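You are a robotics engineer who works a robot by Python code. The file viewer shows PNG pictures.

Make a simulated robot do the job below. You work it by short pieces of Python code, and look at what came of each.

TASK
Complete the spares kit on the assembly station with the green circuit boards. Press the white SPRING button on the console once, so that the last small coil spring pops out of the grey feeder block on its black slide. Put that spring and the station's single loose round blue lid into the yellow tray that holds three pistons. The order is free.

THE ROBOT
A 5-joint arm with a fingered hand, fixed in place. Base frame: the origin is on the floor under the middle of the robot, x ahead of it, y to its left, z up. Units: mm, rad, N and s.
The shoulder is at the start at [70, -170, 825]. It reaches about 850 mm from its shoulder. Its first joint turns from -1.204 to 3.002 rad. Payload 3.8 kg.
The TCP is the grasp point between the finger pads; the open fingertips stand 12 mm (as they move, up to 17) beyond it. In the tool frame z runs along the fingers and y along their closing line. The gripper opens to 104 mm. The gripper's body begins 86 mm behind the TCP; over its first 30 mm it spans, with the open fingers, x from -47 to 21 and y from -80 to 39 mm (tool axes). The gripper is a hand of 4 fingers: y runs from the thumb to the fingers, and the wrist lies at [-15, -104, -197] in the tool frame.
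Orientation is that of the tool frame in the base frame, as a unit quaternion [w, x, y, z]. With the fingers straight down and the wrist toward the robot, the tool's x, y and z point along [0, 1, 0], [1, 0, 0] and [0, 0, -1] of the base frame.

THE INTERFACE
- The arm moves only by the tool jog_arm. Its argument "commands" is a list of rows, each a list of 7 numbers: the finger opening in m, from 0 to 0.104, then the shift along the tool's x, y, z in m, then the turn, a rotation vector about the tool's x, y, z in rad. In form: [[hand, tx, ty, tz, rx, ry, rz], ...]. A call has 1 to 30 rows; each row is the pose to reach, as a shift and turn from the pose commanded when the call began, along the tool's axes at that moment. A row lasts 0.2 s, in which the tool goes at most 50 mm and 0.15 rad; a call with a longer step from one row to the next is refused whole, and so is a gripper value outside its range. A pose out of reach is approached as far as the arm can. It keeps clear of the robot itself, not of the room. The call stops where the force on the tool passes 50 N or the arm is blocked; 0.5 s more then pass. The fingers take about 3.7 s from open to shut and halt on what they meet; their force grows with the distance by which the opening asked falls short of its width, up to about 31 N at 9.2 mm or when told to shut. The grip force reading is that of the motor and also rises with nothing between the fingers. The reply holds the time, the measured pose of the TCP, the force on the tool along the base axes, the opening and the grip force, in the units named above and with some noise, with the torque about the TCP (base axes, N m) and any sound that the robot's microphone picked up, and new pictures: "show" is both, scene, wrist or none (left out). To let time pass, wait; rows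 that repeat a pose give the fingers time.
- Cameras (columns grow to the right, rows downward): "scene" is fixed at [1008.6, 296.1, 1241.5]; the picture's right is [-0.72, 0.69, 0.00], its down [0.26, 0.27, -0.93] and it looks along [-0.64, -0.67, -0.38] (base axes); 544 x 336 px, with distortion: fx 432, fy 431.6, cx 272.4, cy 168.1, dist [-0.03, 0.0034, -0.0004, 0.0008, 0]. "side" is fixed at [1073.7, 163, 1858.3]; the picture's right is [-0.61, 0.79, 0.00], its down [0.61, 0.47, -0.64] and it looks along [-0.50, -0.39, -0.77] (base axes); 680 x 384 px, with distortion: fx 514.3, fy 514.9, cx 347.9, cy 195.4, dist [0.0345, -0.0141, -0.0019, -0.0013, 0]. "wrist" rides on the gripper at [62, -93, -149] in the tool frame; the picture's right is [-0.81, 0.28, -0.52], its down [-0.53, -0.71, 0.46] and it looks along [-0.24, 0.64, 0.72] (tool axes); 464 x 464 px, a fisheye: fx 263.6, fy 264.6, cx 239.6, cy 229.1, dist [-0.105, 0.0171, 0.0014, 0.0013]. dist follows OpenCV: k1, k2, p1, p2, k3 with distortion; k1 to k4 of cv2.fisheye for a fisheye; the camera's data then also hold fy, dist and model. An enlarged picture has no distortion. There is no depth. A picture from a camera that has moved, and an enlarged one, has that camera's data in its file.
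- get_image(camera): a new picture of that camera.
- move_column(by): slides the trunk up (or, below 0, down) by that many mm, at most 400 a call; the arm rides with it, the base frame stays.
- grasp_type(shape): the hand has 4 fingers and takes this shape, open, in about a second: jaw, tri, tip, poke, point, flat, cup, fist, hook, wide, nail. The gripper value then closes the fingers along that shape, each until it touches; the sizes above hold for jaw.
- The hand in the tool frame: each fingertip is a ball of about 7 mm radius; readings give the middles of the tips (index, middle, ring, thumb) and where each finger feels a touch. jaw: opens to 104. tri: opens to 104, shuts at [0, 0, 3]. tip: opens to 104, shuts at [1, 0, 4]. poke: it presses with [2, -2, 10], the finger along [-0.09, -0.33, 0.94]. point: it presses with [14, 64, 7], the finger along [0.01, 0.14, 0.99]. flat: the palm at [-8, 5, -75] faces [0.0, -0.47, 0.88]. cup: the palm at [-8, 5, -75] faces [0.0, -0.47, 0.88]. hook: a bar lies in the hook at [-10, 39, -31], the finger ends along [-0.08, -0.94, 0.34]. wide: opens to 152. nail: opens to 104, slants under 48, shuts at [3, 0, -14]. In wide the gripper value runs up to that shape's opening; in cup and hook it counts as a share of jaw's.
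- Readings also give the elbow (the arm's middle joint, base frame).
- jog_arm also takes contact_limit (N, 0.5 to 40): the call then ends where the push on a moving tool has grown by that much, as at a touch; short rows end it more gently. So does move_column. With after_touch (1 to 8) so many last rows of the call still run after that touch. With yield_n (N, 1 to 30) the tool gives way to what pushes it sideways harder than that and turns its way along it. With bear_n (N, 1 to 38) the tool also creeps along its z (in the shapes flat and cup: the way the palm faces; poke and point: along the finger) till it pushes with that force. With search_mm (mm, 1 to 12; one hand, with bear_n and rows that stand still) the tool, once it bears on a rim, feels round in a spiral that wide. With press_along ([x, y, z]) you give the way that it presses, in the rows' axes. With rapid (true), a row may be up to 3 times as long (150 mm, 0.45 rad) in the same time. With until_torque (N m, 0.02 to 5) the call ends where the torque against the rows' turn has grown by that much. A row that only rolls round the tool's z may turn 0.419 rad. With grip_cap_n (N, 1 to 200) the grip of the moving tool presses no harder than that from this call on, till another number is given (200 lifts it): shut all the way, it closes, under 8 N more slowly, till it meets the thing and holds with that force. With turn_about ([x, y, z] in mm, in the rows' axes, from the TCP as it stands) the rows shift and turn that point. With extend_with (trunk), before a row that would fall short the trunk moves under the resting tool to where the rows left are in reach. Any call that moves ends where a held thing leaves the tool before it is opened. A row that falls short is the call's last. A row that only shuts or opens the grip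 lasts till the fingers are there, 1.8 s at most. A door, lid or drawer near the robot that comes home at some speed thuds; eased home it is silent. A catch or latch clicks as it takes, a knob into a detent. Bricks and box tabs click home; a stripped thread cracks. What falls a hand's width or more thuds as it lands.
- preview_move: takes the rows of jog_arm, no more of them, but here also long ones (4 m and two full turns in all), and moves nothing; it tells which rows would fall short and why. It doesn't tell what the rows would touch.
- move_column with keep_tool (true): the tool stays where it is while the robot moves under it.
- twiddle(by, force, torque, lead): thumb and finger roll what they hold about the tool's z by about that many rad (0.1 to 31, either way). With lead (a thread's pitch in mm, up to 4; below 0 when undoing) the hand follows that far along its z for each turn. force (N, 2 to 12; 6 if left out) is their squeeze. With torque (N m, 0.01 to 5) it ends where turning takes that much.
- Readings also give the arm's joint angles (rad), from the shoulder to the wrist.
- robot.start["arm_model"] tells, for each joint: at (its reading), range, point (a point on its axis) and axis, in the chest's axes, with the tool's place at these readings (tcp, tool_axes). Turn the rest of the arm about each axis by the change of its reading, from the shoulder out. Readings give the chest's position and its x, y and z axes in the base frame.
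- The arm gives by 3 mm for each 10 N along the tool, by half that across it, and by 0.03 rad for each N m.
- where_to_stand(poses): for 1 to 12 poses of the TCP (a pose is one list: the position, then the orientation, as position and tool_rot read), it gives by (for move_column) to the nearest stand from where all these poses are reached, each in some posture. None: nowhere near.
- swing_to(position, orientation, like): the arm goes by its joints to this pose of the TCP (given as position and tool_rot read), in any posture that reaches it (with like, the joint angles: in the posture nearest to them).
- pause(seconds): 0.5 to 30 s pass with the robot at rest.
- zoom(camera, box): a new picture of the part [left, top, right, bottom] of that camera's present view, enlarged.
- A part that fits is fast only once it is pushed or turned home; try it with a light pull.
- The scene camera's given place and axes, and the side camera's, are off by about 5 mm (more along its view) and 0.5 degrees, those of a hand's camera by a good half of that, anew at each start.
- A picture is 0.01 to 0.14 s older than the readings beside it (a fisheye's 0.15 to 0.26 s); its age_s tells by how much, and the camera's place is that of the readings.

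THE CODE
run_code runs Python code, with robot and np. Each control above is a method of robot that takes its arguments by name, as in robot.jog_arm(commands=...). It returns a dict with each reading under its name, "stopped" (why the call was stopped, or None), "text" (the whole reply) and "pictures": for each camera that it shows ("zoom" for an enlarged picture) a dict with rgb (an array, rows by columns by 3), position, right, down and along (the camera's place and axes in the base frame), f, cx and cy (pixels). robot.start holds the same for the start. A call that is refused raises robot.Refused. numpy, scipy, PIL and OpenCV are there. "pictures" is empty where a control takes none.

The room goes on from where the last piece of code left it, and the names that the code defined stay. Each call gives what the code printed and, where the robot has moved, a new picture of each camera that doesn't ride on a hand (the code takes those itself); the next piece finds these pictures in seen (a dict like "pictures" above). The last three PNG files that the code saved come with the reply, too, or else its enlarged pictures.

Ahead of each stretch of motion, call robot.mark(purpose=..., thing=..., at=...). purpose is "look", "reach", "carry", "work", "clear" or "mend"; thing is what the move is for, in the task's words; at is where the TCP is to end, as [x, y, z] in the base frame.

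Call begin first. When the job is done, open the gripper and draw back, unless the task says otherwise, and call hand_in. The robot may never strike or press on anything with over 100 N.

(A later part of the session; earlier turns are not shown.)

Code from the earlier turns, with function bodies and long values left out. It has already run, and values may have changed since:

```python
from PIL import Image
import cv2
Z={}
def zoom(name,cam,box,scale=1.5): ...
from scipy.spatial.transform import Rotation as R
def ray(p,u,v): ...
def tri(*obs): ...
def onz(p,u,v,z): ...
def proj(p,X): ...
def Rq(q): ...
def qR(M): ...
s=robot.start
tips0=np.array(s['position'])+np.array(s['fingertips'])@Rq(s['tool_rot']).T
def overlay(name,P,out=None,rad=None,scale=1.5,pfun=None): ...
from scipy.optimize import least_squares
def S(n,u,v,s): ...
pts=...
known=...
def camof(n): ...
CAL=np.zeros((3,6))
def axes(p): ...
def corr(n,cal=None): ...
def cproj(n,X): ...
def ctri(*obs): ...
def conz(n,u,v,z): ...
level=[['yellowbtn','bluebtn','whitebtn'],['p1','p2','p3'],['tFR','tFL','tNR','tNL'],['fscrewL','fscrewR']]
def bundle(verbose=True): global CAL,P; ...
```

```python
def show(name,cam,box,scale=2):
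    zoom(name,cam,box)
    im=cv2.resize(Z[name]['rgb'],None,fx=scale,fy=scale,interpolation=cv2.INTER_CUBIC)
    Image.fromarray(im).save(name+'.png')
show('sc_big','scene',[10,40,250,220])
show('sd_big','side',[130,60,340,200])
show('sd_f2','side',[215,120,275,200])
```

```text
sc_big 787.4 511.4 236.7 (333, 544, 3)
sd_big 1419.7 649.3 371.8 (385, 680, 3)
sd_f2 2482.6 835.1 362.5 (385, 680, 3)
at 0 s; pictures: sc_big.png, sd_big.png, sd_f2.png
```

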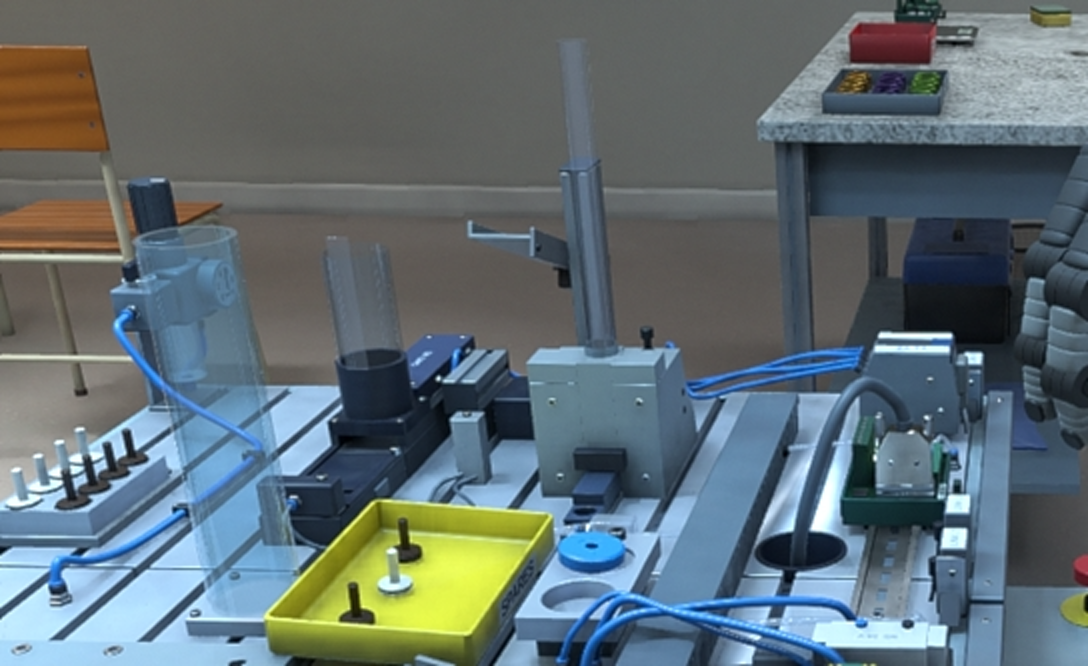

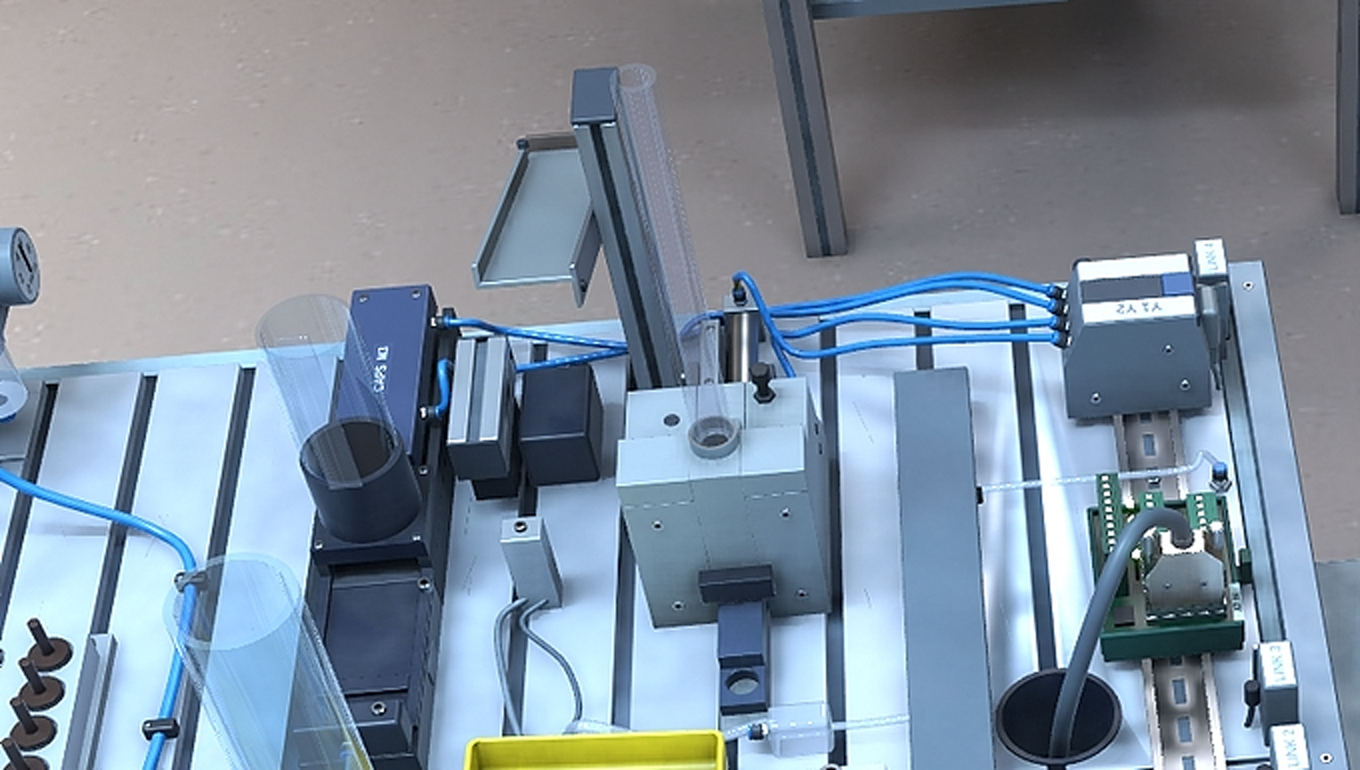

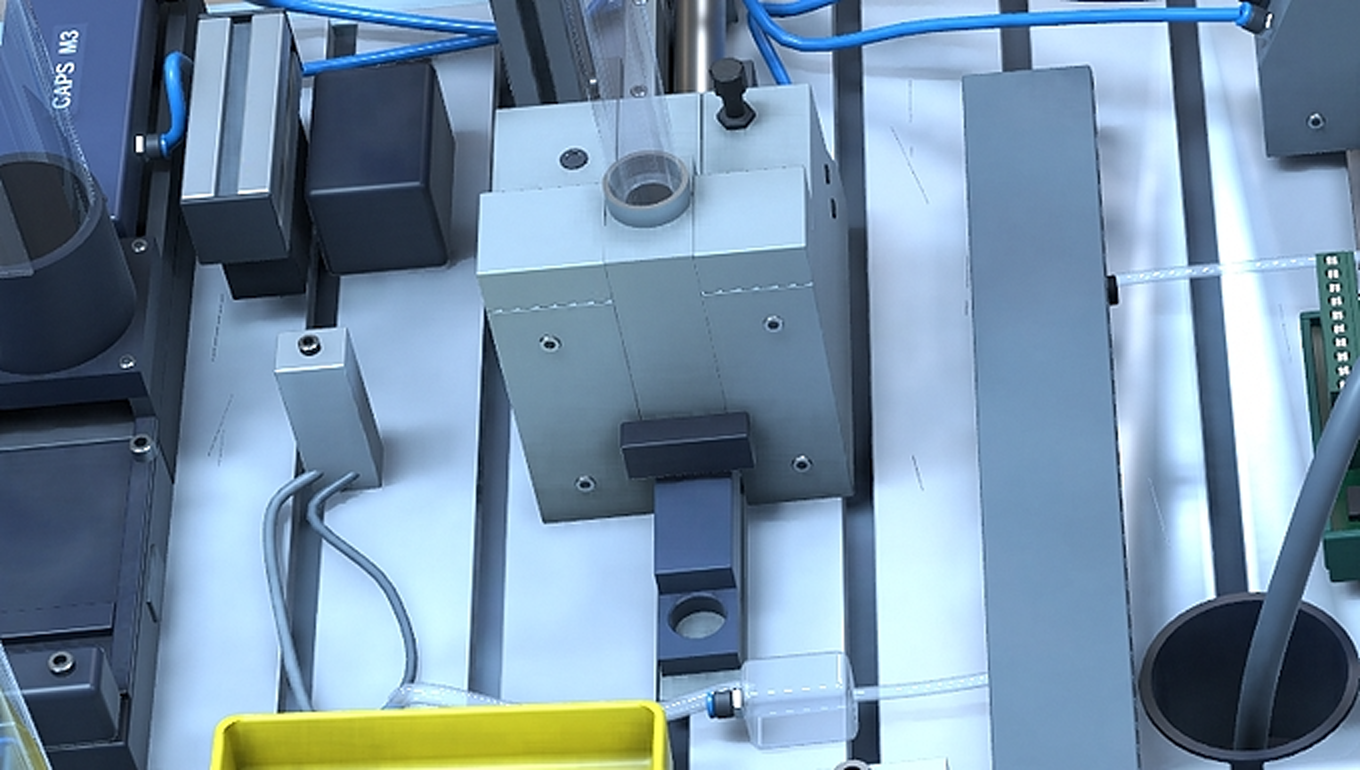

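```python
ang=np.radians(45.1)
A_=np.array([np.cos(ang),np.sin(ang),0]);B_=np.array([np.sin(ang),-np.cos(ang),0]);UP=np.array([0,0,1.])
def st(X): X=np.array(X); return np.stack([X@A_,X@B_,X[...,2]],-1)
def ba(a,b,z): return a*A_+b*B_+z*UP
ob={
'feedTL':[S('sd_f2',478,274,2),S('sc_big',527,364,2)],
'feedTR':[S('sd_f2',806,246,2),S('sc_big',655,366,2)],
'feedBL':[S('sd_f2',543,522,2),('sc_feed',194,163)],
'feedBR':[S('sd_f2',852,496,2),('sc_feed',381,165)],
'tubeTop':[S('sd_big',636,75,2),S('sc_big',572,41,2)],
'bigTubeTop':[S('sd_big',232,600,2),S('sc_big',186,236,2)],
'capTubeTop':[S('sd_big',304,328,2),S('sc_big',355,246,2)],
'guideTL':[S('sd_f2',622,448,2),('sc_feed',242,95)],
'guideTR':[S('sd_f2',749,438,2),('sc_feed',319,95)],
'stepTL':[S('sd_f2',655,574,2),('sc_feed',240,157)],
'stepTR':[S('sd_f2',732,568,2),('sc_feed',288,158)],
'slideTL':[S('sd_f2',660,659,2),('sc_feed',227,197)],
'cableTop':[S('sd_big',1160,517,2),S('sc_big',868,384,2)],
'ductL':[S('sd_f2',962,75,2),S('sc_big',749,393,2)],
'ductR':[S('sd_f2',1091,66,2),S('sc_big',797,394,2)],
'sensor':[S('sd_f2',309,343,2),('sc_feed',80.5,36)],
'blkFR':[('sd_tray',623,62),('sc_feed',373,218)],
'blkNL':[('sd_tray',497,279),('sc_tray',420.5,235)],
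'trayfloorFL':[('sd_tray',210,68),('sc_tray',220,101)],
'p2base':[('sd_tray',285,192),('sc_tray',240,180)],
}
for k,o in ob.items():
    X,e=ctri(*o);print(k,X.round(1),st(X).round(1),e.round(1))
for k in P: print(k,st(P[k]).round(1))
am=robot.start['arm_model'];idx=[0,1,3,5,6]
q0=np.array(am['at'])[idx];PT=np.array(am['point'])[idx];AX=np.array(am['axis'])[idx];AX/=np.linalg.norm(AX,axis=1)[:,None];RNG=np.array(am['range'])[idx]
def fk(q,h,full=False):
    M=np.eye(3);t=np.array([1.1,-.5,h]);js=[]
    for i in range(5):
        js.append(M@PT[i]+t)
        r=R.from_rotvec(AX[i]*(q[i]-q0[i])).as_matrix()
        t=t+M@(PT[i]-r@PT[i]);M=M@r
    out=(M@np.array(am['tcp'])+t,M@np.array(am['tool_axes']).T)
    return out+(np.array(js),) if full else out
def ik(X,M,x0=None):
    def f(x):
        p,m=fk(x[:5],x[5]);return np.r_[p-X,300*R.from_matrix(m@M.T).as_rotvec()]
    lo=np.r_[RNG[:,0],547.3];hi=np.r_[RNG[:,1],1487]
    x0=np.r_[q0,824.3] if x0 is None else x0
    s=least_squares(f,np.clip(x0,lo+1e-6,hi-1e-6),bounds=(lo,hi),x_scale=[1,1,1,1,1,300]);return s.x,np.linalg.norm(s.fun)
def ikall(X,M,n=25):
    rng=np.random.default_rng(0);out=[]
    for i in range(n):
        x,e=ik(X,M,np.r_[rng.uniform(RNG[:,0],RNG[:,1]),rng.uniform(560,1400)])
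        if e<1 and not any(np.abs(x[:5]-y[:5]).max()<.05 for y in out): out.append(x)
    return out
def ori(yaw,pitch=0,roll=0):
    # yaw of tool y (deg); pitch>0: fingers lean along tool y (wrist goes back and down)
    y=np.array([np.cos(np.radians(yaw)),np.sin(np.radians(yaw)),0]);z=-UP;x=np.cross(y,z)
    return np.stack([x,y,z],1)@R.from_euler('XY',[-pitch,roll],degrees=True).as_matrix()
for nm,X in [('btn',P['whitebtn']+[0,0,10]),('lid',P['lid']),('spring',P['pocket']+[0,0,12]),('tray',ba(60,855,790))]:
    for yaw in (0,-45):
        print(nm,yaw,[x.round(2) for x in ikall(X,ori(yaw))])
```

```text
feedTL [ 518.4 -694.2  872.7] [-125.8  857.3  872.7] [0.2 0.2]
feedTR [ 454.6 -630.7  873.2] [-125.9  767.2  873.2] [0. 0.]
feedBL [ 518.8 -693.5  770.4] [-125.   857.   770.4] [0.1 0.1]
feedBR [ 456.  -628.9  771.9] [-123.6  766.9  771.9] [0.4 0.4]
tubeTop [ 466.9 -680.5 1091.4] [-152.4  811.1 1091.4] [1. 1.]
bigTubeTop [ 735.  -648.6 1010.9] [  59.4  978.4 1010.9] [0. 0.]
capTubeTop [ 574.8 -828.3  939.8] [-180.9  991.8  939.8] [1.1 1.1]
guideTL [ 505.6 -664.6  811.1] [-113.8  827.3  811.1] [0.2 0.2]
guideTR [ 480.8 -638.   812.3] [-112.5  790.9  812.3] [0.6 0.6]
stepTL [ 524.8 -635.5  794.5] [-79.7 820.3 794.5] [0.1 0.1]
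stepTR [ 509.4 -620.   794.5] [-79.7 798.5 794.5] [0.4 0.4]
slideTL [ 541.7 -618.4  785.5] [-55.7 820.3 785.5] [0.1 0.1]
cableTop [ 388.6 -467.   890.1] [-56.5 604.9 890.1] [5.2 5.2]
ductL [ 328.6 -701.9  802.2] [-265.2  728.2  802.2] [0.4 0.4]
ductR [ 301.9 -673.3  802.8] [-263.8  689.1  802.8] [0.7 0.7]
sensor [ 540.  -753.9  823.9] [-152.9  914.7  823.9] [0. 0.]
blkFR [ 528.5 -516.6  806.7] [  7.1 739.  806.7] [0.4 0.4]
blkNL [ 650.5 -476.5  805.8] [121.7 797.1 805.8] [0.1 0.1]
trayfloorFL [ 642.8 -676.5  789.6] [-25.4 932.8 789.6] [0. 0.]
p2base [ 670.6 -593.9  791.6] [ 52.7 894.2 791.6] [0.1 0.1]
lid [ 44.3 772.1 815.3]
pocket [-70.6 809.6 785.3]
bolt [ 14.2 764.1 812.1]
fscrewL [-123.8  842.   787. ]
fscrewR [-124.1  779.7  787.1]
yellowbtn [ 76.  431.9 655.1]
bluebtn [131.2 431.7 655.2]
whitebtn [186.3 432.  655.3]
dispA [176.4 461.9 649.1]
dispB [175.8 497.4 648.2]
p1 [  9.7 902.2 813.5]
p2 [ 52.8 893.1 813.3]
p3 [ 97.2 899.  813.1]
tFR [-21.4 816.6 805.7]
tFL [-29.8 935.4 806.6]
tNR [136.5 819.1 805.2]
tNL [128.7 937.5 806.1]
btn 0 []
btn -45 []
lid 0 [array([  -0.93,    2.25,    1.24,    0.33,    2.25, 1070.26]), array([  2.21,   0.61,   0.03,  -1.6 ,  -0.61, 697.88])]
lid -45 [array([   0.84,    0.47,    0.03,   -0.35,    0.52, 1376.01]), array([  1.38,   0.64,   1.21,  -1.98,   0.19, 805.29])]
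spring 0 [array([ -0.93,   2.3 ,   0.1 ,   1.48,   2.3 , 766.19]), array([  -0.93,    2.07,    0.94,    0.63,    2.07, 1033.29])]
spring -45 [array([  1.59,   0.81,   0.9 ,  -1.84,  -0.02, 752.87])]
tray 0 []
tray -45 [array([  1.34,   0.62,   0.77,  -1.53,   0.22, 888.71])]
at 0 s; pictures: none, as the robot has not moved
```

```python
seed=np.array([1.3,.6,1.0,-1.7,.2,820])
for nm,X in [('btn',P['whitebtn']+[0,0,10]),('lid',P['lid']),('spring',P['pocket']+[0,0,12]),('tray',ba(60,855,800))]:
    print(nm)
    for yaw in ((15,0,-15,-30,-45) if nm=='btn' else (-25,-35,-45,-55,-65)):
        for pitch in ((10,20,30) if nm=='btn' else (0,10)):
            x,e=ik(X,ori(yaw,pitch),seed)
            print('  ',yaw,pitch,x.round(2),round(e,1))
```

```text
btn
   15 10 [  0.17  -0.07   2.51  -1.89  -0.24 934.94] 51.8
   15 20 [ -0.06  -0.09   2.51  -1.49  -0.24 962.12] 62.2
   15 30 [  0.55  -0.1    2.51  -2.01  -0.19 795.97] 92.9
   0 10 [  -0.03    0.02    0.97   -0.11    0.02 1373.8 ] 5.1
   0 20 [  -0.28    0.04    1.58   -0.31    0.04 1252.9 ] 3.6
   0 30 [  0.57   0.03   2.51  -2.01   0.01 788.14] 72.0
   -15 10 [  0.12   0.14   2.51  -1.84   0.28 942.84] 30.3
   -15 20 [ -0.07   0.19   2.51  -1.49   0.32 960.  ] 43.6
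   -15 30 [  0.55   0.16   2.51  -2.01   0.2  794.15] 81.5
   -30 10 [  0.22   0.23   2.51  -2.01   0.5  921.82] 68.1
   -30 20 [  0.12   0.28   2.51  -1.78   0.53 925.47] 88.9
   -30 30 [  0.48   0.29   2.51  -2.01   0.41 814.08] 113.1
   -45 10 [  0.15   0.31   2.5   -2.01   0.76 939.67] 104.4
   -45 20 [  0.24   0.37   2.51  -2.01   0.72 901.07] 127.1
   -45 30 [  0.37   0.41   2.51  -2.01   0.66 846.46] 151.8
lid
   -25 0 [  1.77   0.6    0.81  -1.92  -0.19 708.64] 0.0
   -25 10 [  1.83   0.59   0.89  -1.87  -0.2  652.18] 0.0
   -35 0 [  1.58   0.62   1.03  -1.97  -0.01 750.19] 0.0
   -35 10 [  1.58   0.62   1.17  -1.93  -0.01 707.53] 0.0
   -45 0 [  1.38   0.64   1.21  -1.98   0.19 805.29] 0.0
   -45 10 [  1.32   0.66   1.38  -1.94   0.21 782.35] 0.0
   -55 0 [  1.16   0.66   1.33  -1.97   0.42 877.38] 0.0
   -55 10 [  0.98   0.69   1.54  -1.88   0.51 894.72] 0.0
   -65 0 [  0.87   0.66   1.39  -1.86   0.71 994.23] 0.0
   -65 10 [   0.66    0.7     1.56   -1.73    0.82 1026.46] 16.0
spring
   -25 0 [  1.9    0.78   0.55  -1.75  -0.39 713.54] 0.0
   -25 10 [  1.99   0.76   0.6   -1.71  -0.4  647.22] 0.0
   -35 0 [  1.75   0.79   0.74  -1.8   -0.21 726.93] 0.0
   -35 10 [  1.8    0.78   0.84  -1.77  -0.22 667.64] 0.0
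   -45 0 [  1.59   0.81   0.9   -1.84  -0.02 752.87] 0.0
   -45 10 [  1.6    0.8    1.05  -1.82  -0.03 703.8 ] 0.0
   -55 0 [  1.43   0.82   1.03  -1.87   0.18 789.31] 0.0
   -55 10 [  1.38   0.84   1.21  -1.84   0.19 753.59] 0.0
   -65 0 [  1.25   0.84   1.13  -1.87   0.39 836.4 ] 0.0
   -65 10 [  1.14   0.87   1.32  -1.84   0.45 819.86] 0.0
tray
   -25 0 [  1.79   0.62   0.27  -1.39  -0.21 810.99] 0.0
   -25 10 [  1.85   0.61   0.44  -1.44  -0.22 718.22] 0.0
   -35 0 [  1.58   0.62   0.58  -1.51  -0.01 834.16] 0.0
   -35 10 [  1.58   0.62   0.78  -1.54  -0.01 762.84] 0.0
   -45 0 [  1.34   0.62   0.77  -1.53   0.22 898.71] 0.0
   -45 10 [  1.27   0.64   1.03  -1.54   0.25 854.54] 0.0
   -55 0 [   0.99    0.59    0.78   -1.28    0.54 1078.96] 1.0
   -55 10 [   0.87    0.64    1.1    -1.34    0.59 1028.64] 10.4
   -65 0 [   0.94    0.61    0.86   -1.35    0.7  1082.3 ] 23.8
   -65 10 [   0.83    0.66    1.13   -1.4     0.73 1035.81] 39.2
at 0 s; pictures: none, as the robot has not moved
```

```python
poke_t=np.array([2,-2,10.]);poke_d=np.array([-.09,-.33,.94]);poke_d/=np.linalg.norm(poke_d)
Bt=P['whitebtn']
def best(tip,dirv,X,h,marg=.08,x0=None):
    def f(q):
        p,m=fk(q,h);return np.r_[(p+m@tip-X)*10,30*(m@dirv+UP)]
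    lo=RNG[:,0]+marg;hi=RNG[:,1]-marg
    s=least_squares(f,np.clip([.2,.1,2.3,-1.7,.1] if x0 is None else x0,lo+1e-6,hi-1e-6),bounds=(lo,hi));p,m=fk(s.x,h)
    return s.x,np.linalg.norm(p+m@tip-X),np.degrees(np.arccos(-(m@dirv)[2])),m
for nm,tip,dv in (('poke',poke_t,poke_d),('point',np.array([14,64,7.]),np.array([.01,.14,.99]))):
  print(nm)
  for h in (700,750,800,825,850,900,950,1000,1050,1100,1150):
    q,e,a,m=best(tip,dv,Bt,h)
    print(h,q.round(2),round(e,1),round(a,1),(m@dv).round(2),'toolz',m[:,2].round(2),'tooly',m[:,1].round(2))
```

```text
poke
700 [ 0.75  0.01  2.43 -1.93 -0.38] 107.1 29.6 [ 0.29 -0.4  -0.87] toolz [ 0.58 -0.23 -0.78] tooly [0.8  0.29 0.52]
750 [ 0.62  0.01  2.43 -1.93 -0.38] 97.8 25.7 [ 0.18 -0.4  -0.9 ] toolz [ 0.48 -0.23 -0.85] tooly [0.87 0.29 0.41]
800 [ 0.5   0.01  2.43 -1.93 -0.38] 82.2 23.7 [ 0.06 -0.4  -0.92] toolz [ 0.37 -0.23 -0.9 ] tooly [0.91 0.29 0.3 ]
825 [ 0.44  0.01  2.43 -1.93 -0.37] 72.4 23.3 [ 0.01 -0.4  -0.92] toolz [ 0.32 -0.23 -0.92] tooly [0.92 0.29 0.25]
850 [ 0.38  0.01  2.43 -1.93 -0.37] 61.3 23.4 [-0.04 -0.4  -0.92] toolz [ 0.27 -0.23 -0.94] tooly [0.94 0.29 0.2 ]
900 [ 0.28  0.01  2.43 -1.93 -0.37] 35.6 24.5 [-0.13 -0.39 -0.91] toolz [ 0.17 -0.23 -0.96] tooly [0.95 0.29 0.1 ]
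950 [ 0.19  0.01  2.43 -1.93 -0.35] 5.9 26.0 [-0.22 -0.38 -0.9 ] toolz [ 0.08 -0.22 -0.97] tooly [0.96 0.28 0.02]
1000 [-0.09  0.09  2.43 -1.51  0.21] 0.0 8.4 [-0.15 -0.   -0.99] toolz [ 0.2   0.04 -0.98] tooly [ 0.97 -0.15  0.19]
code11:9: RuntimeWarning: invalid value encountered in arccos
  return s.x,np.linalg.norm(p+m@tip-X),np.degrees(np.arccos(-(m@dirv)[2])),m
1050 [-0.29  0.11  2.32 -1.04  0.23] 0.0 nan [ 0.  0. -1.] toolz [ 0.34  0.05 -0.94] tooly [ 0.94 -0.12  0.33]
1100 [-0.33  0.1   2.16 -0.85  0.22] 0.0 nan [-0. -0. -1.] toolz [ 0.34  0.06 -0.94] tooly [ 0.94 -0.11  0.33]
1150 [-0.34  0.08  2.   -0.67  0.2 ] 0.0 nan [-0. -0. -1.] toolz [ 0.34  0.06 -0.94] tooly [ 0.94 -0.11  0.33]
point
700 [ 0.74  0.01  2.43 -1.93 -1.95] 146.6 83.2 [ 0.88 -0.46 -0.12] toolz [ 0.82 -0.57 -0.04] tooly [ 0.48  0.73 -0.48]
750 [ 0.6   0.01  2.43 -1.93 -1.95] 137.3 76.5 [ 0.86 -0.46 -0.23] toolz [ 0.81 -0.57 -0.15] tooly [ 0.41  0.73 -0.54]
800 [ 0.48  0.01  2.43 -1.93 -1.95] 121.8 70.3 [ 0.82 -0.46 -0.34] toolz [ 0.79 -0.57 -0.25] tooly [ 0.34  0.73 -0.59]
825 [ 0.42  0.01  2.43 -1.93 -1.95] 111.9 67.5 [ 0.8  -0.46 -0.38] toolz [ 0.77 -0.57 -0.29] tooly [ 0.31  0.74 -0.6 ]
850 [ 0.37  0.01  2.43 -1.93 -1.95] 100.8 64.7 [ 0.78 -0.46 -0.43] toolz [ 0.75 -0.56 -0.34] tooly [ 0.27  0.74 -0.62]
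900 [ 0.27  0.01  2.43 -1.93 -1.95] 75.1 59.8 [ 0.73 -0.46 -0.5 ] toolz [ 0.72 -0.56 -0.41] tooly [ 0.21  0.74 -0.64]
950 [ 0.18  0.01  2.43 -1.93 -1.95] 45.5 55.5 [ 0.68 -0.46 -0.57] toolz [ 0.68 -0.56 -0.47] tooly [ 0.16  0.74 -0.66]
1000 [ 0.1   0.01  2.43 -1.93 -1.93] 12.6 51.6 [ 0.63 -0.46 -0.62] toolz [ 0.63 -0.57 -0.53] tooly [ 0.11  0.74 -0.66]
1050 [-0.09  0.08  2.41 -1.82  0.15] 0.0 0.8 [ 0. -0. -1.] toolz [-0.14  0.01 -0.99] tooly [ 0.98 -0.12 -0.14]
1100 [-0.18  0.08  2.29 -1.61  0.14] 0.0 0.8 [ 0. -0. -1.] toolz [-0.14  0.01 -0.99] tooly [ 0.98 -0.11 -0.14]
1150 [-0.24  0.08  2.15 -1.41  0.13] 0.0 0.8 [ 0.  0. -1.] toolz [-0.14  0.   -0.99] tooly [ 0.99 -0.1  -0.14]
at 0 s; pictures: none, as the robot has not moved
```

```python
last=robot.start
CMD=[np.array(last['position'],float),Rq(last['tool_rot'])]
def rows_for(poses,hand):
    p0,M0=CMD;rows=[]
    hs=hand if hasattr(hand,'__len__') else [hand]*len(poses)
    for (p,M),h in zip(poses,hs):
        rows.append([float(h)/1000]+[float(v) for v in M0.T@(np.array(p)-p0)/1000]+[float(v) for v in R.from_matrix(M0.T@M).as_rotvec()])
    return rows
def prev(poses,hand=104):
    r=robot.preview_move(commands=rows_for(poses,hand));print(r['text']);return r
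def slerp(M0,M1,t): return M0@R.from_rotvec(t*R.from_matrix(M0.T@M1).as_rotvec()).as_matrix()
for yaw in (-38,-41,-44,-50,-53,-56):
    X=P['lid']+[0,0,40];x,e=ik(X,ori(yaw),seed);print(yaw,x.round(2),e)
    print(robot.where_to_stand(poses=[list(map(float,X))+qR(ori(yaw))])['text'])
for z in (950,900,850,800,760):
  for pitch in (19,):
    X=np.array([436,-155,z])
    for h in (824,1030):
        def f(q):
            p,m=fk(q,h);return np.r_[p-X,300*R.from_matrix(m@ori(0,pitch).T).as_rotvec()]
        s=least_squares(f,[.8,0,2,-1.8,0],bounds=(RNG[:,0],RNG[:,1]));print(z,pitch,h,s.x.round(2),np.linalg.norm(s.fun).round(1))
```

```text
-38 [  1.52   0.63   1.09  -1.98   0.05 805.29] 1.4432755832578373e-11
by: None
-41 [  1.46   0.63   1.14  -1.98   0.11 821.58] 6.752288286163075e-13
by: 0.0
-44 [  1.4    0.64   1.19  -1.98   0.17 839.14] 6.153754763636964e-13
by: None
-50 [  1.27   0.65   1.27  -1.98   0.3  878.61] 2.1862528610943462e-11
by: None
-53 [  1.2    0.66   1.31  -1.97   0.37 901.08] 3.034341632768402e-10
by: None
-56 [  1.13   0.66   1.34  -1.96   0.45 926.03] 3.051239674823026e-13
by: 100.0
950 19 824 [ 1.1  -0.01  2.26 -2.01  0.  ] 177.0
950 19 1030 [ 0.58 -0.01  2.51 -2.01 -0.  ] 85.1
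900 19 824 [ 0.9  -0.01  2.43 -2.01  0.  ] 159.5
900 19 1030 [ 0.5  -0.01  2.51 -2.01 -0.  ] 62.3
850 19 824 [ 0.76 -0.01  2.51 -2.01  0.  ] 136.7
850 19 1030 [ 0.42 -0.    2.51 -2.01 -0.01] 46.4
800 19 824 [ 0.67 -0.01  2.51 -2.01 -0.  ] 112.4
800 19 1030 [ 0.19 -0.    2.51 -1.77 -0.  ] 36.6
760 19 824 [ 0.6  -0.01  2.51 -2.01 -0.  ] 92.9
760 19 1030 [ 0.01 -0.    2.51 -1.56 -0.  ] 20.6
at 0 s; pictures: scene, side
```

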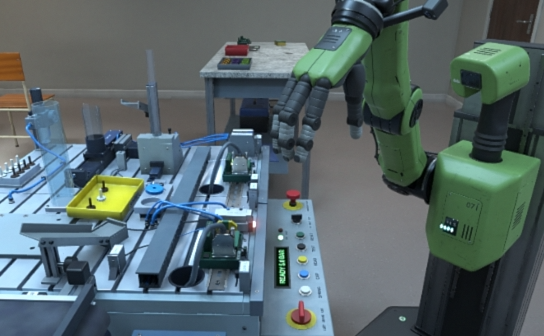

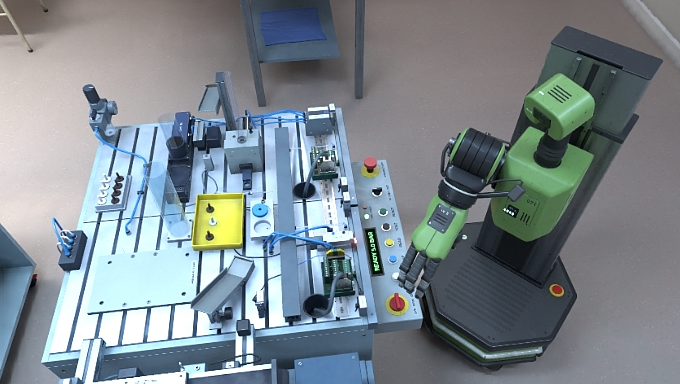

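```python
def ikh(X,M,h,x0,w=300,marg=0):
    def f(q):
        p,m=fk(q,h);return np.r_[p-X,w*R.from_matrix(m@M.T).as_rotvec()]
    lo=RNG[:,0]+marg;hi=RNG[:,1]-marg
    s=least_squares(f,np.clip(x0,lo+1e-6,hi-1e-6),bounds=(lo,hi));return s.x,np.linalg.norm(s.fun[:3]),np.degrees(np.linalg.norm(s.fun[3:])/w)
for pitch in (0,10,19):
  for z in (1040,1000,960,920):
    for x in range(560,760,10):
        q,e,a=ikh(np.array([x,-155.5,z]),ori(0,pitch),824.3,[1.5,0,1,-1.8,0],marg=.06)
        if e<1: print(pitch,z,x,q.round(2));break
show('sd_nb','side',[240,270,400,384])
show('sc_nb','scene',[100,190,300,336])
```

```text
0 1040 640 [ 2.1   0.    0.43 -1.89 -0.  ]
0 1000 660 [ 1.94  0.    0.62 -1.92 -0.  ]
0 960 680 [ 1.83  0.    0.72 -1.9  -0.  ]
0 920 690 [ 1.7   0.    0.86 -1.91 -0.  ]
10 1040 650 [ 1.9   0.    0.86 -1.95 -0.  ]
10 1000 670 [ 1.79  0.    0.96 -1.93 -0.  ]
10 960 680 [ 1.67  0.    1.08 -1.93 -0.  ]
10 920 680 [ 1.54  0.    1.23 -1.95 -0.  ]
19 1040 650 [ 1.77  0.    1.15 -1.95 -0.  ]
19 1000 660 [ 1.65  0.    1.27 -1.95 -0.  ]
19 960 670 [ 1.54  0.    1.36 -1.93 -0.  ]
19 920 670 [ 1.42  0.    1.48 -1.93 -0.  ]
sd_nb 1743.1 434.0 -252.2 (385, 680, 3)
sc_nb 972.4 436.9 -49.5 (333, 544, 3)
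at 0 s; pictures: sd_nb.png, sc_nb.png
```

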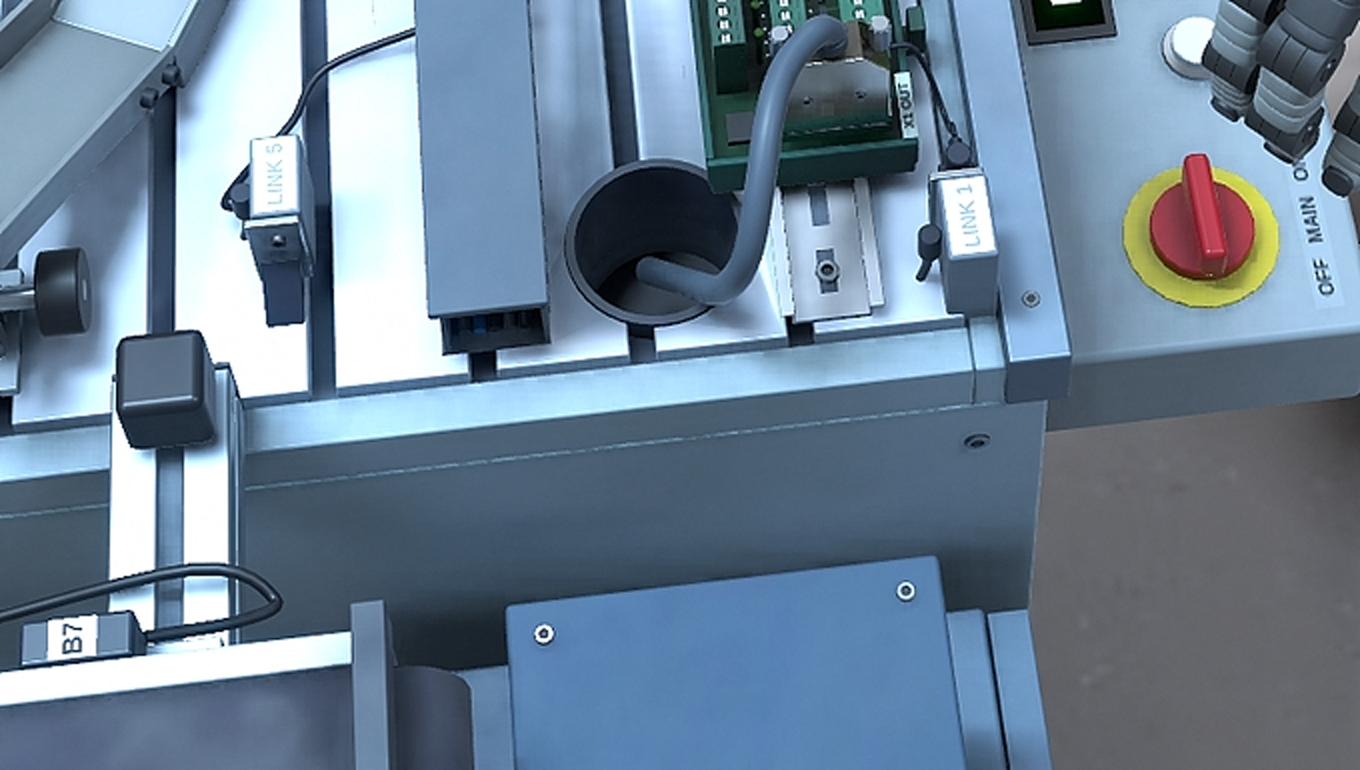

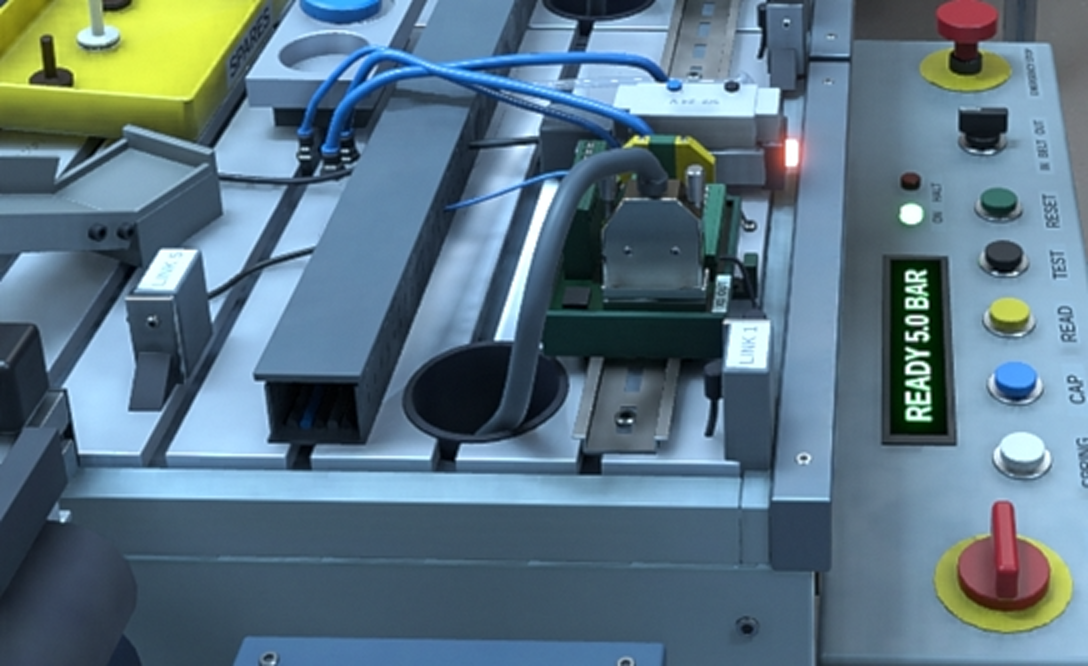

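```python
pts['boxR']=[S('sd_nb',905.5,591,2),S('sc_nb',629,663,2),S('w0_hand',334,452.5,2)]
pts['boxL']=[S('sd_nb',543.5,633.5,2),S('sc_nb',268.5,659,2)]
pts['rail']=[S('sd_nb',1030.5,298.5,2),S('sc_nb',803.5,458,2)]
pts['sidescrew']=[S('sd_nb',976,441,2),S('sc_nb',746.5,627.5,2)]
pts['din']=[S('sd_nb',826.5,270,2),S('sc_nb',624,418,2)]
pts['boxcorner']=[S('sd_nb',937,556,2),S('sc_nb',663,643,2),S('w0_hand',322,483,2)]
level.append(['boxR','boxL'])
bundle()
ob.update({'railcorner':[S('sd_nb',1071,354,2),S('sc_nb',831,502,2)],
'link1':[S('sd_nb',997,251,2),S('sc_nb',770,371,2)],
'cable2':[S('sd_nb',815,33,2),S('sc_nb',625,160,2)],
'switch':[S('sd_nb',1213,255,2),S('sc_nb',1007,560,2)]})
for k,o in ob.items():
    X,e=ctri(*o);print(k,X.round(1),st(X).round(1),e.round(1))
```

```text
cost 67.7548559540241 99
[[ 2.15  -6.131  1.316 -1.152  0.706 -0.797]
 [-1.914 -6.02   6.493 -0.43  -0.131 -0.387]
 [ 1.673  1.889  2.36  -0.268 -0.463  0.248]]
lid [ 578.2 -513.1  815.6] [1.5 2.8 2. ] [0.2 0.1 0.3 0.2 0.2]
pocket [ 523.7 -620.8  785.7] [1.8 3.6 2.4] [0.2 0.1 0.1]
bolt [ 551.3 -528.9  812.4] [1.6 3.  2.1] [0.2 0.1 0.3]
fscrewL [ 509.1 -681.3  787.4] [2.  4.  2.4] [0.1 0.1 0.2]
fscrewR [ 464.8 -637.6  787.6] [2.  3.8 2.4] [0.1 0.1 0.2]
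yellowbtn [ 359.4 -251.1  654.9] [1.9 2.  2.7] [0.2 0.2 0.3]
bluebtn [ 398.3 -211.8  655. ] [1.7 1.8 2.7] [0.3 0.2 0.2]
whitebtn [ 437.4 -173.1  655.1] [1.5 1.6 2.7] [0. 0.]
dispA [ 451.5 -201.2  649. ] [1.5 1.7 2.7] [0.2 0.1 0.2]
dispB [ 476.3 -226.6  648.1] [1.5 1.8 2.7] [0.2 0.2 0.2]
p1 [ 645.9 -629.3  814. ] [1.8 3.5 2.1] [0.1 0.1 0.1]
p2 [ 669.9 -592.3  813.8] [1.7 3.3 2.1] [0.1 0.  0.1]
p3 [ 705.4 -565.1  813.6] [1.6 3.1 2.1] [0.1 0.1 0.2]
tFR [ 563.4 -591.   806.2] [1.7 3.3 2.1] [0.6 0.6 0.4]
tFL [ 641.5 -680.6  807.1] [1.9 3.8 2.1] [0.2 0.5 0.3]
tNR [ 676.5 -481.   805.6] [1.4 2.7 2.1] [0.2 0.7 0.6]
tNL [ 754.8 -570.   806.6] [1.7 3.2 2.1] [0.4 0.4 0.1]
boxR [719.7 -99.9 768.1] [1.  1.1 1.8] [0.5 0.6 0.2]
boxL [ 802.7 -181.6  768. ] [1.3 1.5 1.9] [0. 0.]
rail [ 617.7 -126.8  778. ] [1.3 1.4 2.3] [0. 0.]
sidescrew [ 647.1 -125.5  717.8] [1.3 1.5 2.7] [0. 0.]
din [ 653.7 -186.1  781.3] [1.2 1.6 2.3] [0.3 0.3]
boxcorner [ 704.2 -100.1  766.4] [1.  1.1 1.9] [0.6 0.4 0.4]
feedTL [ 518.5 -693.5  873.1] [-125.2  856.8  873.1] [0.1 0.1]
feedTR [ 454.7 -630.1  873.5] [-125.4  766.8  873.5] [0.1 0.1]
feedBL [ 518.9 -692.8  770.9] [-124.5  856.6  770.9] [0. 0.]
feedBR [ 456.  -628.3  772.3] [-123.2  766.5  772.3] [0.4 0.4]
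tubeTop [ 467.  -679.6 1091.6] [-151.7  810.6 1091.6] [0.9 0.9]
bigTubeTop [ 734.9 -647.7 1011.3] [  59.9  977.8 1011.3] [0.1 0.1]
capTubeTop [ 574.8 -827.2  940.3] [-180.2  991.1  940.3] [1.2 1.2]
guideTL [ 505.7 -663.9  811.5] [-113.3  826.8  811.5] [0.3 0.3]
guideTR [ 480.9 -637.4  812.7] [-112.   790.5  812.7] [0.6 0.6]
stepTL [ 524.8 -634.9  795. ] [-79.3 819.9 795. ] [0.2 0.2]
stepTR [ 509.4 -619.5  794.9] [-79.2 798.1 794.9] [0.4 0.4]
slideTL [ 541.8 -617.8  785.9] [-55.2 819.9 785.9] [0.1 0.1]
cableTop [ 388.7 -466.6  890.2] [-56.1 604.7 890.2] [5.1 5.1]
ductL [ 328.7 -701.2  802.5] [-264.7  727.8  802.5] [0.3 0.3]
ductR [ 302.  -672.7  803. ] [-263.3  688.8  803. ] [0.6 0.6]
sensor [ 540.  -753.1  824.4] [-152.3  914.1  824.4] [0. 0.]
blkFR [ 528.6 -516.2  807. ] [  7.5 738.7 807. ] [0.4 0.4]
blkNL [ 650.5 -476.   806.2] [122.  796.8 806.2] [0.1 0.1]
trayfloorFL [ 642.8 -675.7  790.2] [-24.9 932.3 790.2] [0. 0.]
p2base [ 670.6 -593.2  792.1] [ 53.1 893.8 792.1] [0.1 0.1]
railcorner [ 624.4 -105.   775.3] [366.4 516.3 775.3] [0. 0.]
link1 [ 626.8 -135.2  816.6] [346.7 539.4 816.6] [0.3 0.3]
cable2 [ 626.  -214.2  869.4] [290.2 594.7 869.4] [1.9 1.9]
switch [ 521.5 -109.   682.6] [290.9 446.3 682.6] [0.8 0.8]
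at 0 s; pictures: none, as the robot has not moved
```

```python
def qnow(r=None):
    r=r or last; return np.array(r['joint angles'])[idx], r['chest position'][2]
def ease_resample(poses,vmax=36,wmax=.11,nacc=2.5):
    # dense list of poses -> rows with smooth start and end
    d=np.array([max(np.linalg.norm(b[0]-a[0])/vmax,np.linalg.norm(R.from_matrix(a[1].T@b[1]).as_rotvec())/wmax) for a,b in zip(poses,poses[1:])])
    s=np.r_[0,np.cumsum(d)];L=s[-1];n=max(2,int(np.ceil(L+min(nacc,L+1)-.5)))
    t=np.arange(n)+.5;v=np.minimum(1,np.minimum(t,n-t)/nacc);c=np.cumsum(v)/v.sum()*L;out=[]
    for x in c:
        i=min(np.searchsorted(s,x,'right')-1,len(d)-1);u=(x-s[i])/max(d[i],1e-9)
        out.append((poses[i][0]+(poses[i+1][0]-poses[i][0])*u,slerp(poses[i][1],poses[i+1][1],u)))
    return out
def jpath(qa,qb,ha,hb=None,n=40):
    hb=ha if hb is None else hb
    return [fk(qa+(qb-qa)*t,ha+(hb-ha)*t) for t in np.linspace(0,1,n)]
def brief(r):
    print('\n'.join(l for l in r['text'].split('\n') if not l.startswith(('chest axes','elbow','trunk travel'))))
def jog(poses,hand,**kw):
    global last
    last=robot.jog_arm(commands=rows_for(poses,hand),**kw)
    if last['stopped'] or 'bear_n' in kw or np.linalg.norm(np.array(last['position'])-poses[-1][0])>4:
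        CMD[:]=[np.array(last['position'],float),Rq(last['tool_rot'])]
    else: CMD[:]=[np.array(poses[-1][0],float),poses[-1][1]]
    brief(last);print('aim',np.round(poses[-1][0],1),'rot err',R.from_matrix(Rq(last['tool_rot'])@poses[-1][1].T).as_rotvec().round(3));return last
q,h=qnow()
qW,e,a=ikh(np.array([672,-155.5,1000]),ori(0,10),824.3,[1.8,0,1,-1.9,0]);print(qW,e,a)
path=ease_resample(jpath(q0,qW,h))
print(np.array([p for p,m in path]).round(0))
pv=prev(path)
```

```text
[ 1.79   0.001  0.947 -1.917 -0.001] 0.03161799014514768 0.023283535643886265
[[ 604.  -22. 1063.]
 [ 618.  -39. 1057.]
 [ 638.  -68. 1046.]
 [ 654.  -99. 1031.]
 [ 666. -130. 1015.]
 [ 671. -149. 1004.]
 [ 672. -155. 1000.]]
every row is in reach
fingertips at the last pose, as now bent (base frame): [[730.0, -149.0, 1008.0], [731.0, -166.0, 1007.0], [730.0, -183.0, 1011.0], [614.0, -155.0, 989.0]]
at 0 s; pictures: scene, side
```

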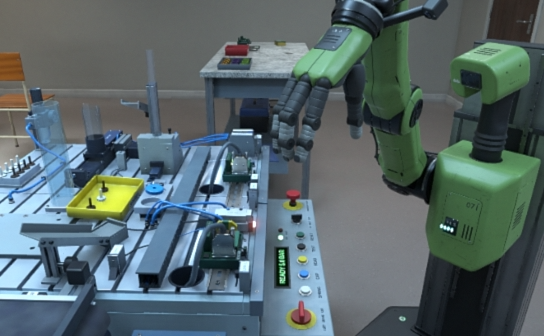

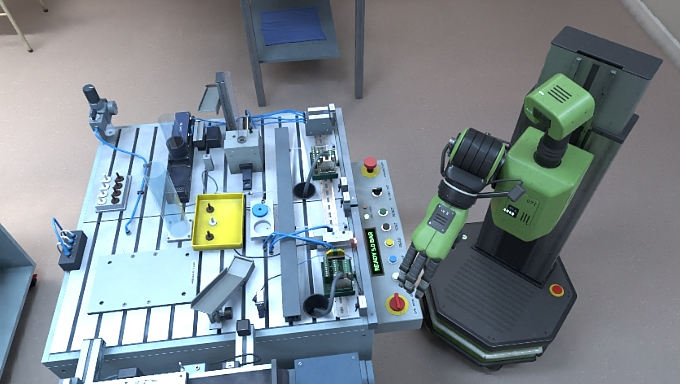

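```python
pv=prev([(CMD[0]+[0,0,d],CMD[1]) for d in range(10,130,10)])
pv=prev([(CMD[0]-[0,0,d],CMD[1]) for d in range(10,130,10)])
for H in (1024,1044):
    qa,e,a=ikh(np.array([672,-155.5,1000]),ori(0,10),H,[1.3,0,1.4,-1.9,0]);print(H,qa,e,a)
    for dz in (0,30,60,100):
        q,e,a,m=best(poke_t,poke_d,P['whitebtn']+[0,0,dz],H,marg=.04);print(dz,q.round(2),round(e,1),round(a,1),(m@poke_d).round(2))
    qb=best(poke_t,poke_d,P['whitebtn']+[0,0,30],H,marg=.04)[0]
    print(np.array([np.r_[p,st(p)[:2],m@poke_d] for p,m in jpath(qa,qb,H,n=10)]).round(2))
```

```text
would fall short: row 1, 2, 3, 4, 5, 6, 7, 8, 9, 10, 11, 12 (row 1: the arm is stretched; short by 8.0 mm and 0.0 rad; no clear posture reaches the last pose from here; with extend_with the robot looks for a place from which the rows are in reach)
fingertips at the last pose, as now bent (base frame): [[656.0, -10.0, 1182.0], [657.0, -27.0, 1181.0], [657.0, -44.0, 1185.0], [539.0, -16.0, 1183.0]]
would fall short: row 1, 2, 3, 4, 5, 6, 7, 8, 9, 10, 11, 12 (row 1: the arm is stretched; short by 7.0 mm and 0.0 rad; no clear posture reaches the last pose from here; with extend_with the robot looks for a place from which the rows are in reach)
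fingertips at the last pose, as now bent (base frame): [[656.0, -10.0, 942.0], [657.0, -27.0, 941.0], [657.0, -44.0, 945.0], [539.0, -16.0, 943.0]]
1024 [ 1.193  0.001  1.551 -1.923 -0.   ] 0.0918356537444804 0.03647289057548824
0 [-0.26  0.11  2.39 -1.15  0.24] 0.0 nan [-0. -0. -1.]
30 [-0.2   0.12  2.46 -1.28  0.24] 0.0 nan [ 0.  0. -1.]
60 [ 0.08  0.08  2.47 -1.8   0.19] 0.0 13.2 [-0.23 -0.01 -0.97]
100 [ 0.24  0.01  2.47 -1.97 -0.36] 10.4 25.1 [-0.17 -0.39 -0.91]
[[ 672.   -155.41 1000.    364.26  585.7    -0.16   -0.09   -0.98]
 [ 669.72 -161.55  945.85  358.3   588.42   -0.15   -0.07   -0.99]
 [ 659.53 -167.23  894.62  347.09  585.21   -0.13   -0.06   -0.99]
 [ 642.04 -172.19  847.44  331.23  576.32   -0.11   -0.05   -0.99]
 [ 618.03 -176.19  805.32  311.45  562.14   -0.09   -0.04   -0.99]
 [ 588.43 -179.02  769.13  288.55  543.17   -0.08   -0.03   -1.  ]
 [ 554.25 -180.5   739.56  263.37  520.01   -0.06   -0.03   -1.  ]
 [ 516.62 -180.5   717.14  236.81  493.35   -0.04   -0.02   -1.  ]
 [ 476.68 -178.93  702.21  209.73  463.96   -0.02   -0.01   -1.  ]
 [ 435.63 -175.79  694.93  182.97  432.66    0.      0.     -1.  ]]
1044 [ 1.14   0.001  1.58  -1.901 -0.   ] 0.09551312675827427 0.03693768448016966
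0 [-0.29  0.11  2.33 -1.06  0.23] 0.0 nan [-0. -0. -1.]
30 [-0.24  0.11  2.41 -1.19  0.24] 0.0 nan [ 0.  0. -1.]
60 [-0.07  0.1   2.47 -1.54  0.22] 0.0 6.8 [-0.12 -0.   -0.99]
100 [ 0.19  0.07  2.47 -1.97  0.14] 0.0 16.5 [-0.28 -0.04 -0.96]
[[ 672.   -155.4  1000.    364.27  585.7    -0.16   -0.09   -0.98]
 [ 669.02 -161.43  945.89  357.89  587.84   -0.15   -0.07   -0.99]
 [ 658.3  -167.01  894.8   346.37  584.19   -0.13   -0.06   -0.99]
 [ 640.47 -171.9   847.82  330.32  575.01   -0.11   -0.05   -0.99]
 [ 616.31 -175.87  805.91  310.46  560.7    -0.09   -0.04   -0.99]
 [ 586.75 -178.7   769.87  287.59  541.76   -0.08   -0.04   -1.  ]
 [ 552.8  -180.22  740.37  262.55  518.78   -0.06   -0.03   -1.  ]
 [ 515.55 -180.28  717.87  236.21  492.44   -0.04   -0.02   -1.  ]
 [ 476.11 -178.82  702.68  209.41  463.47   -0.02   -0.01   -1.  ]
 [ 435.64 -175.8   694.93  182.98  432.68   -0.      0.     -1.  ]]
at 0 s; pictures: scene, side
```

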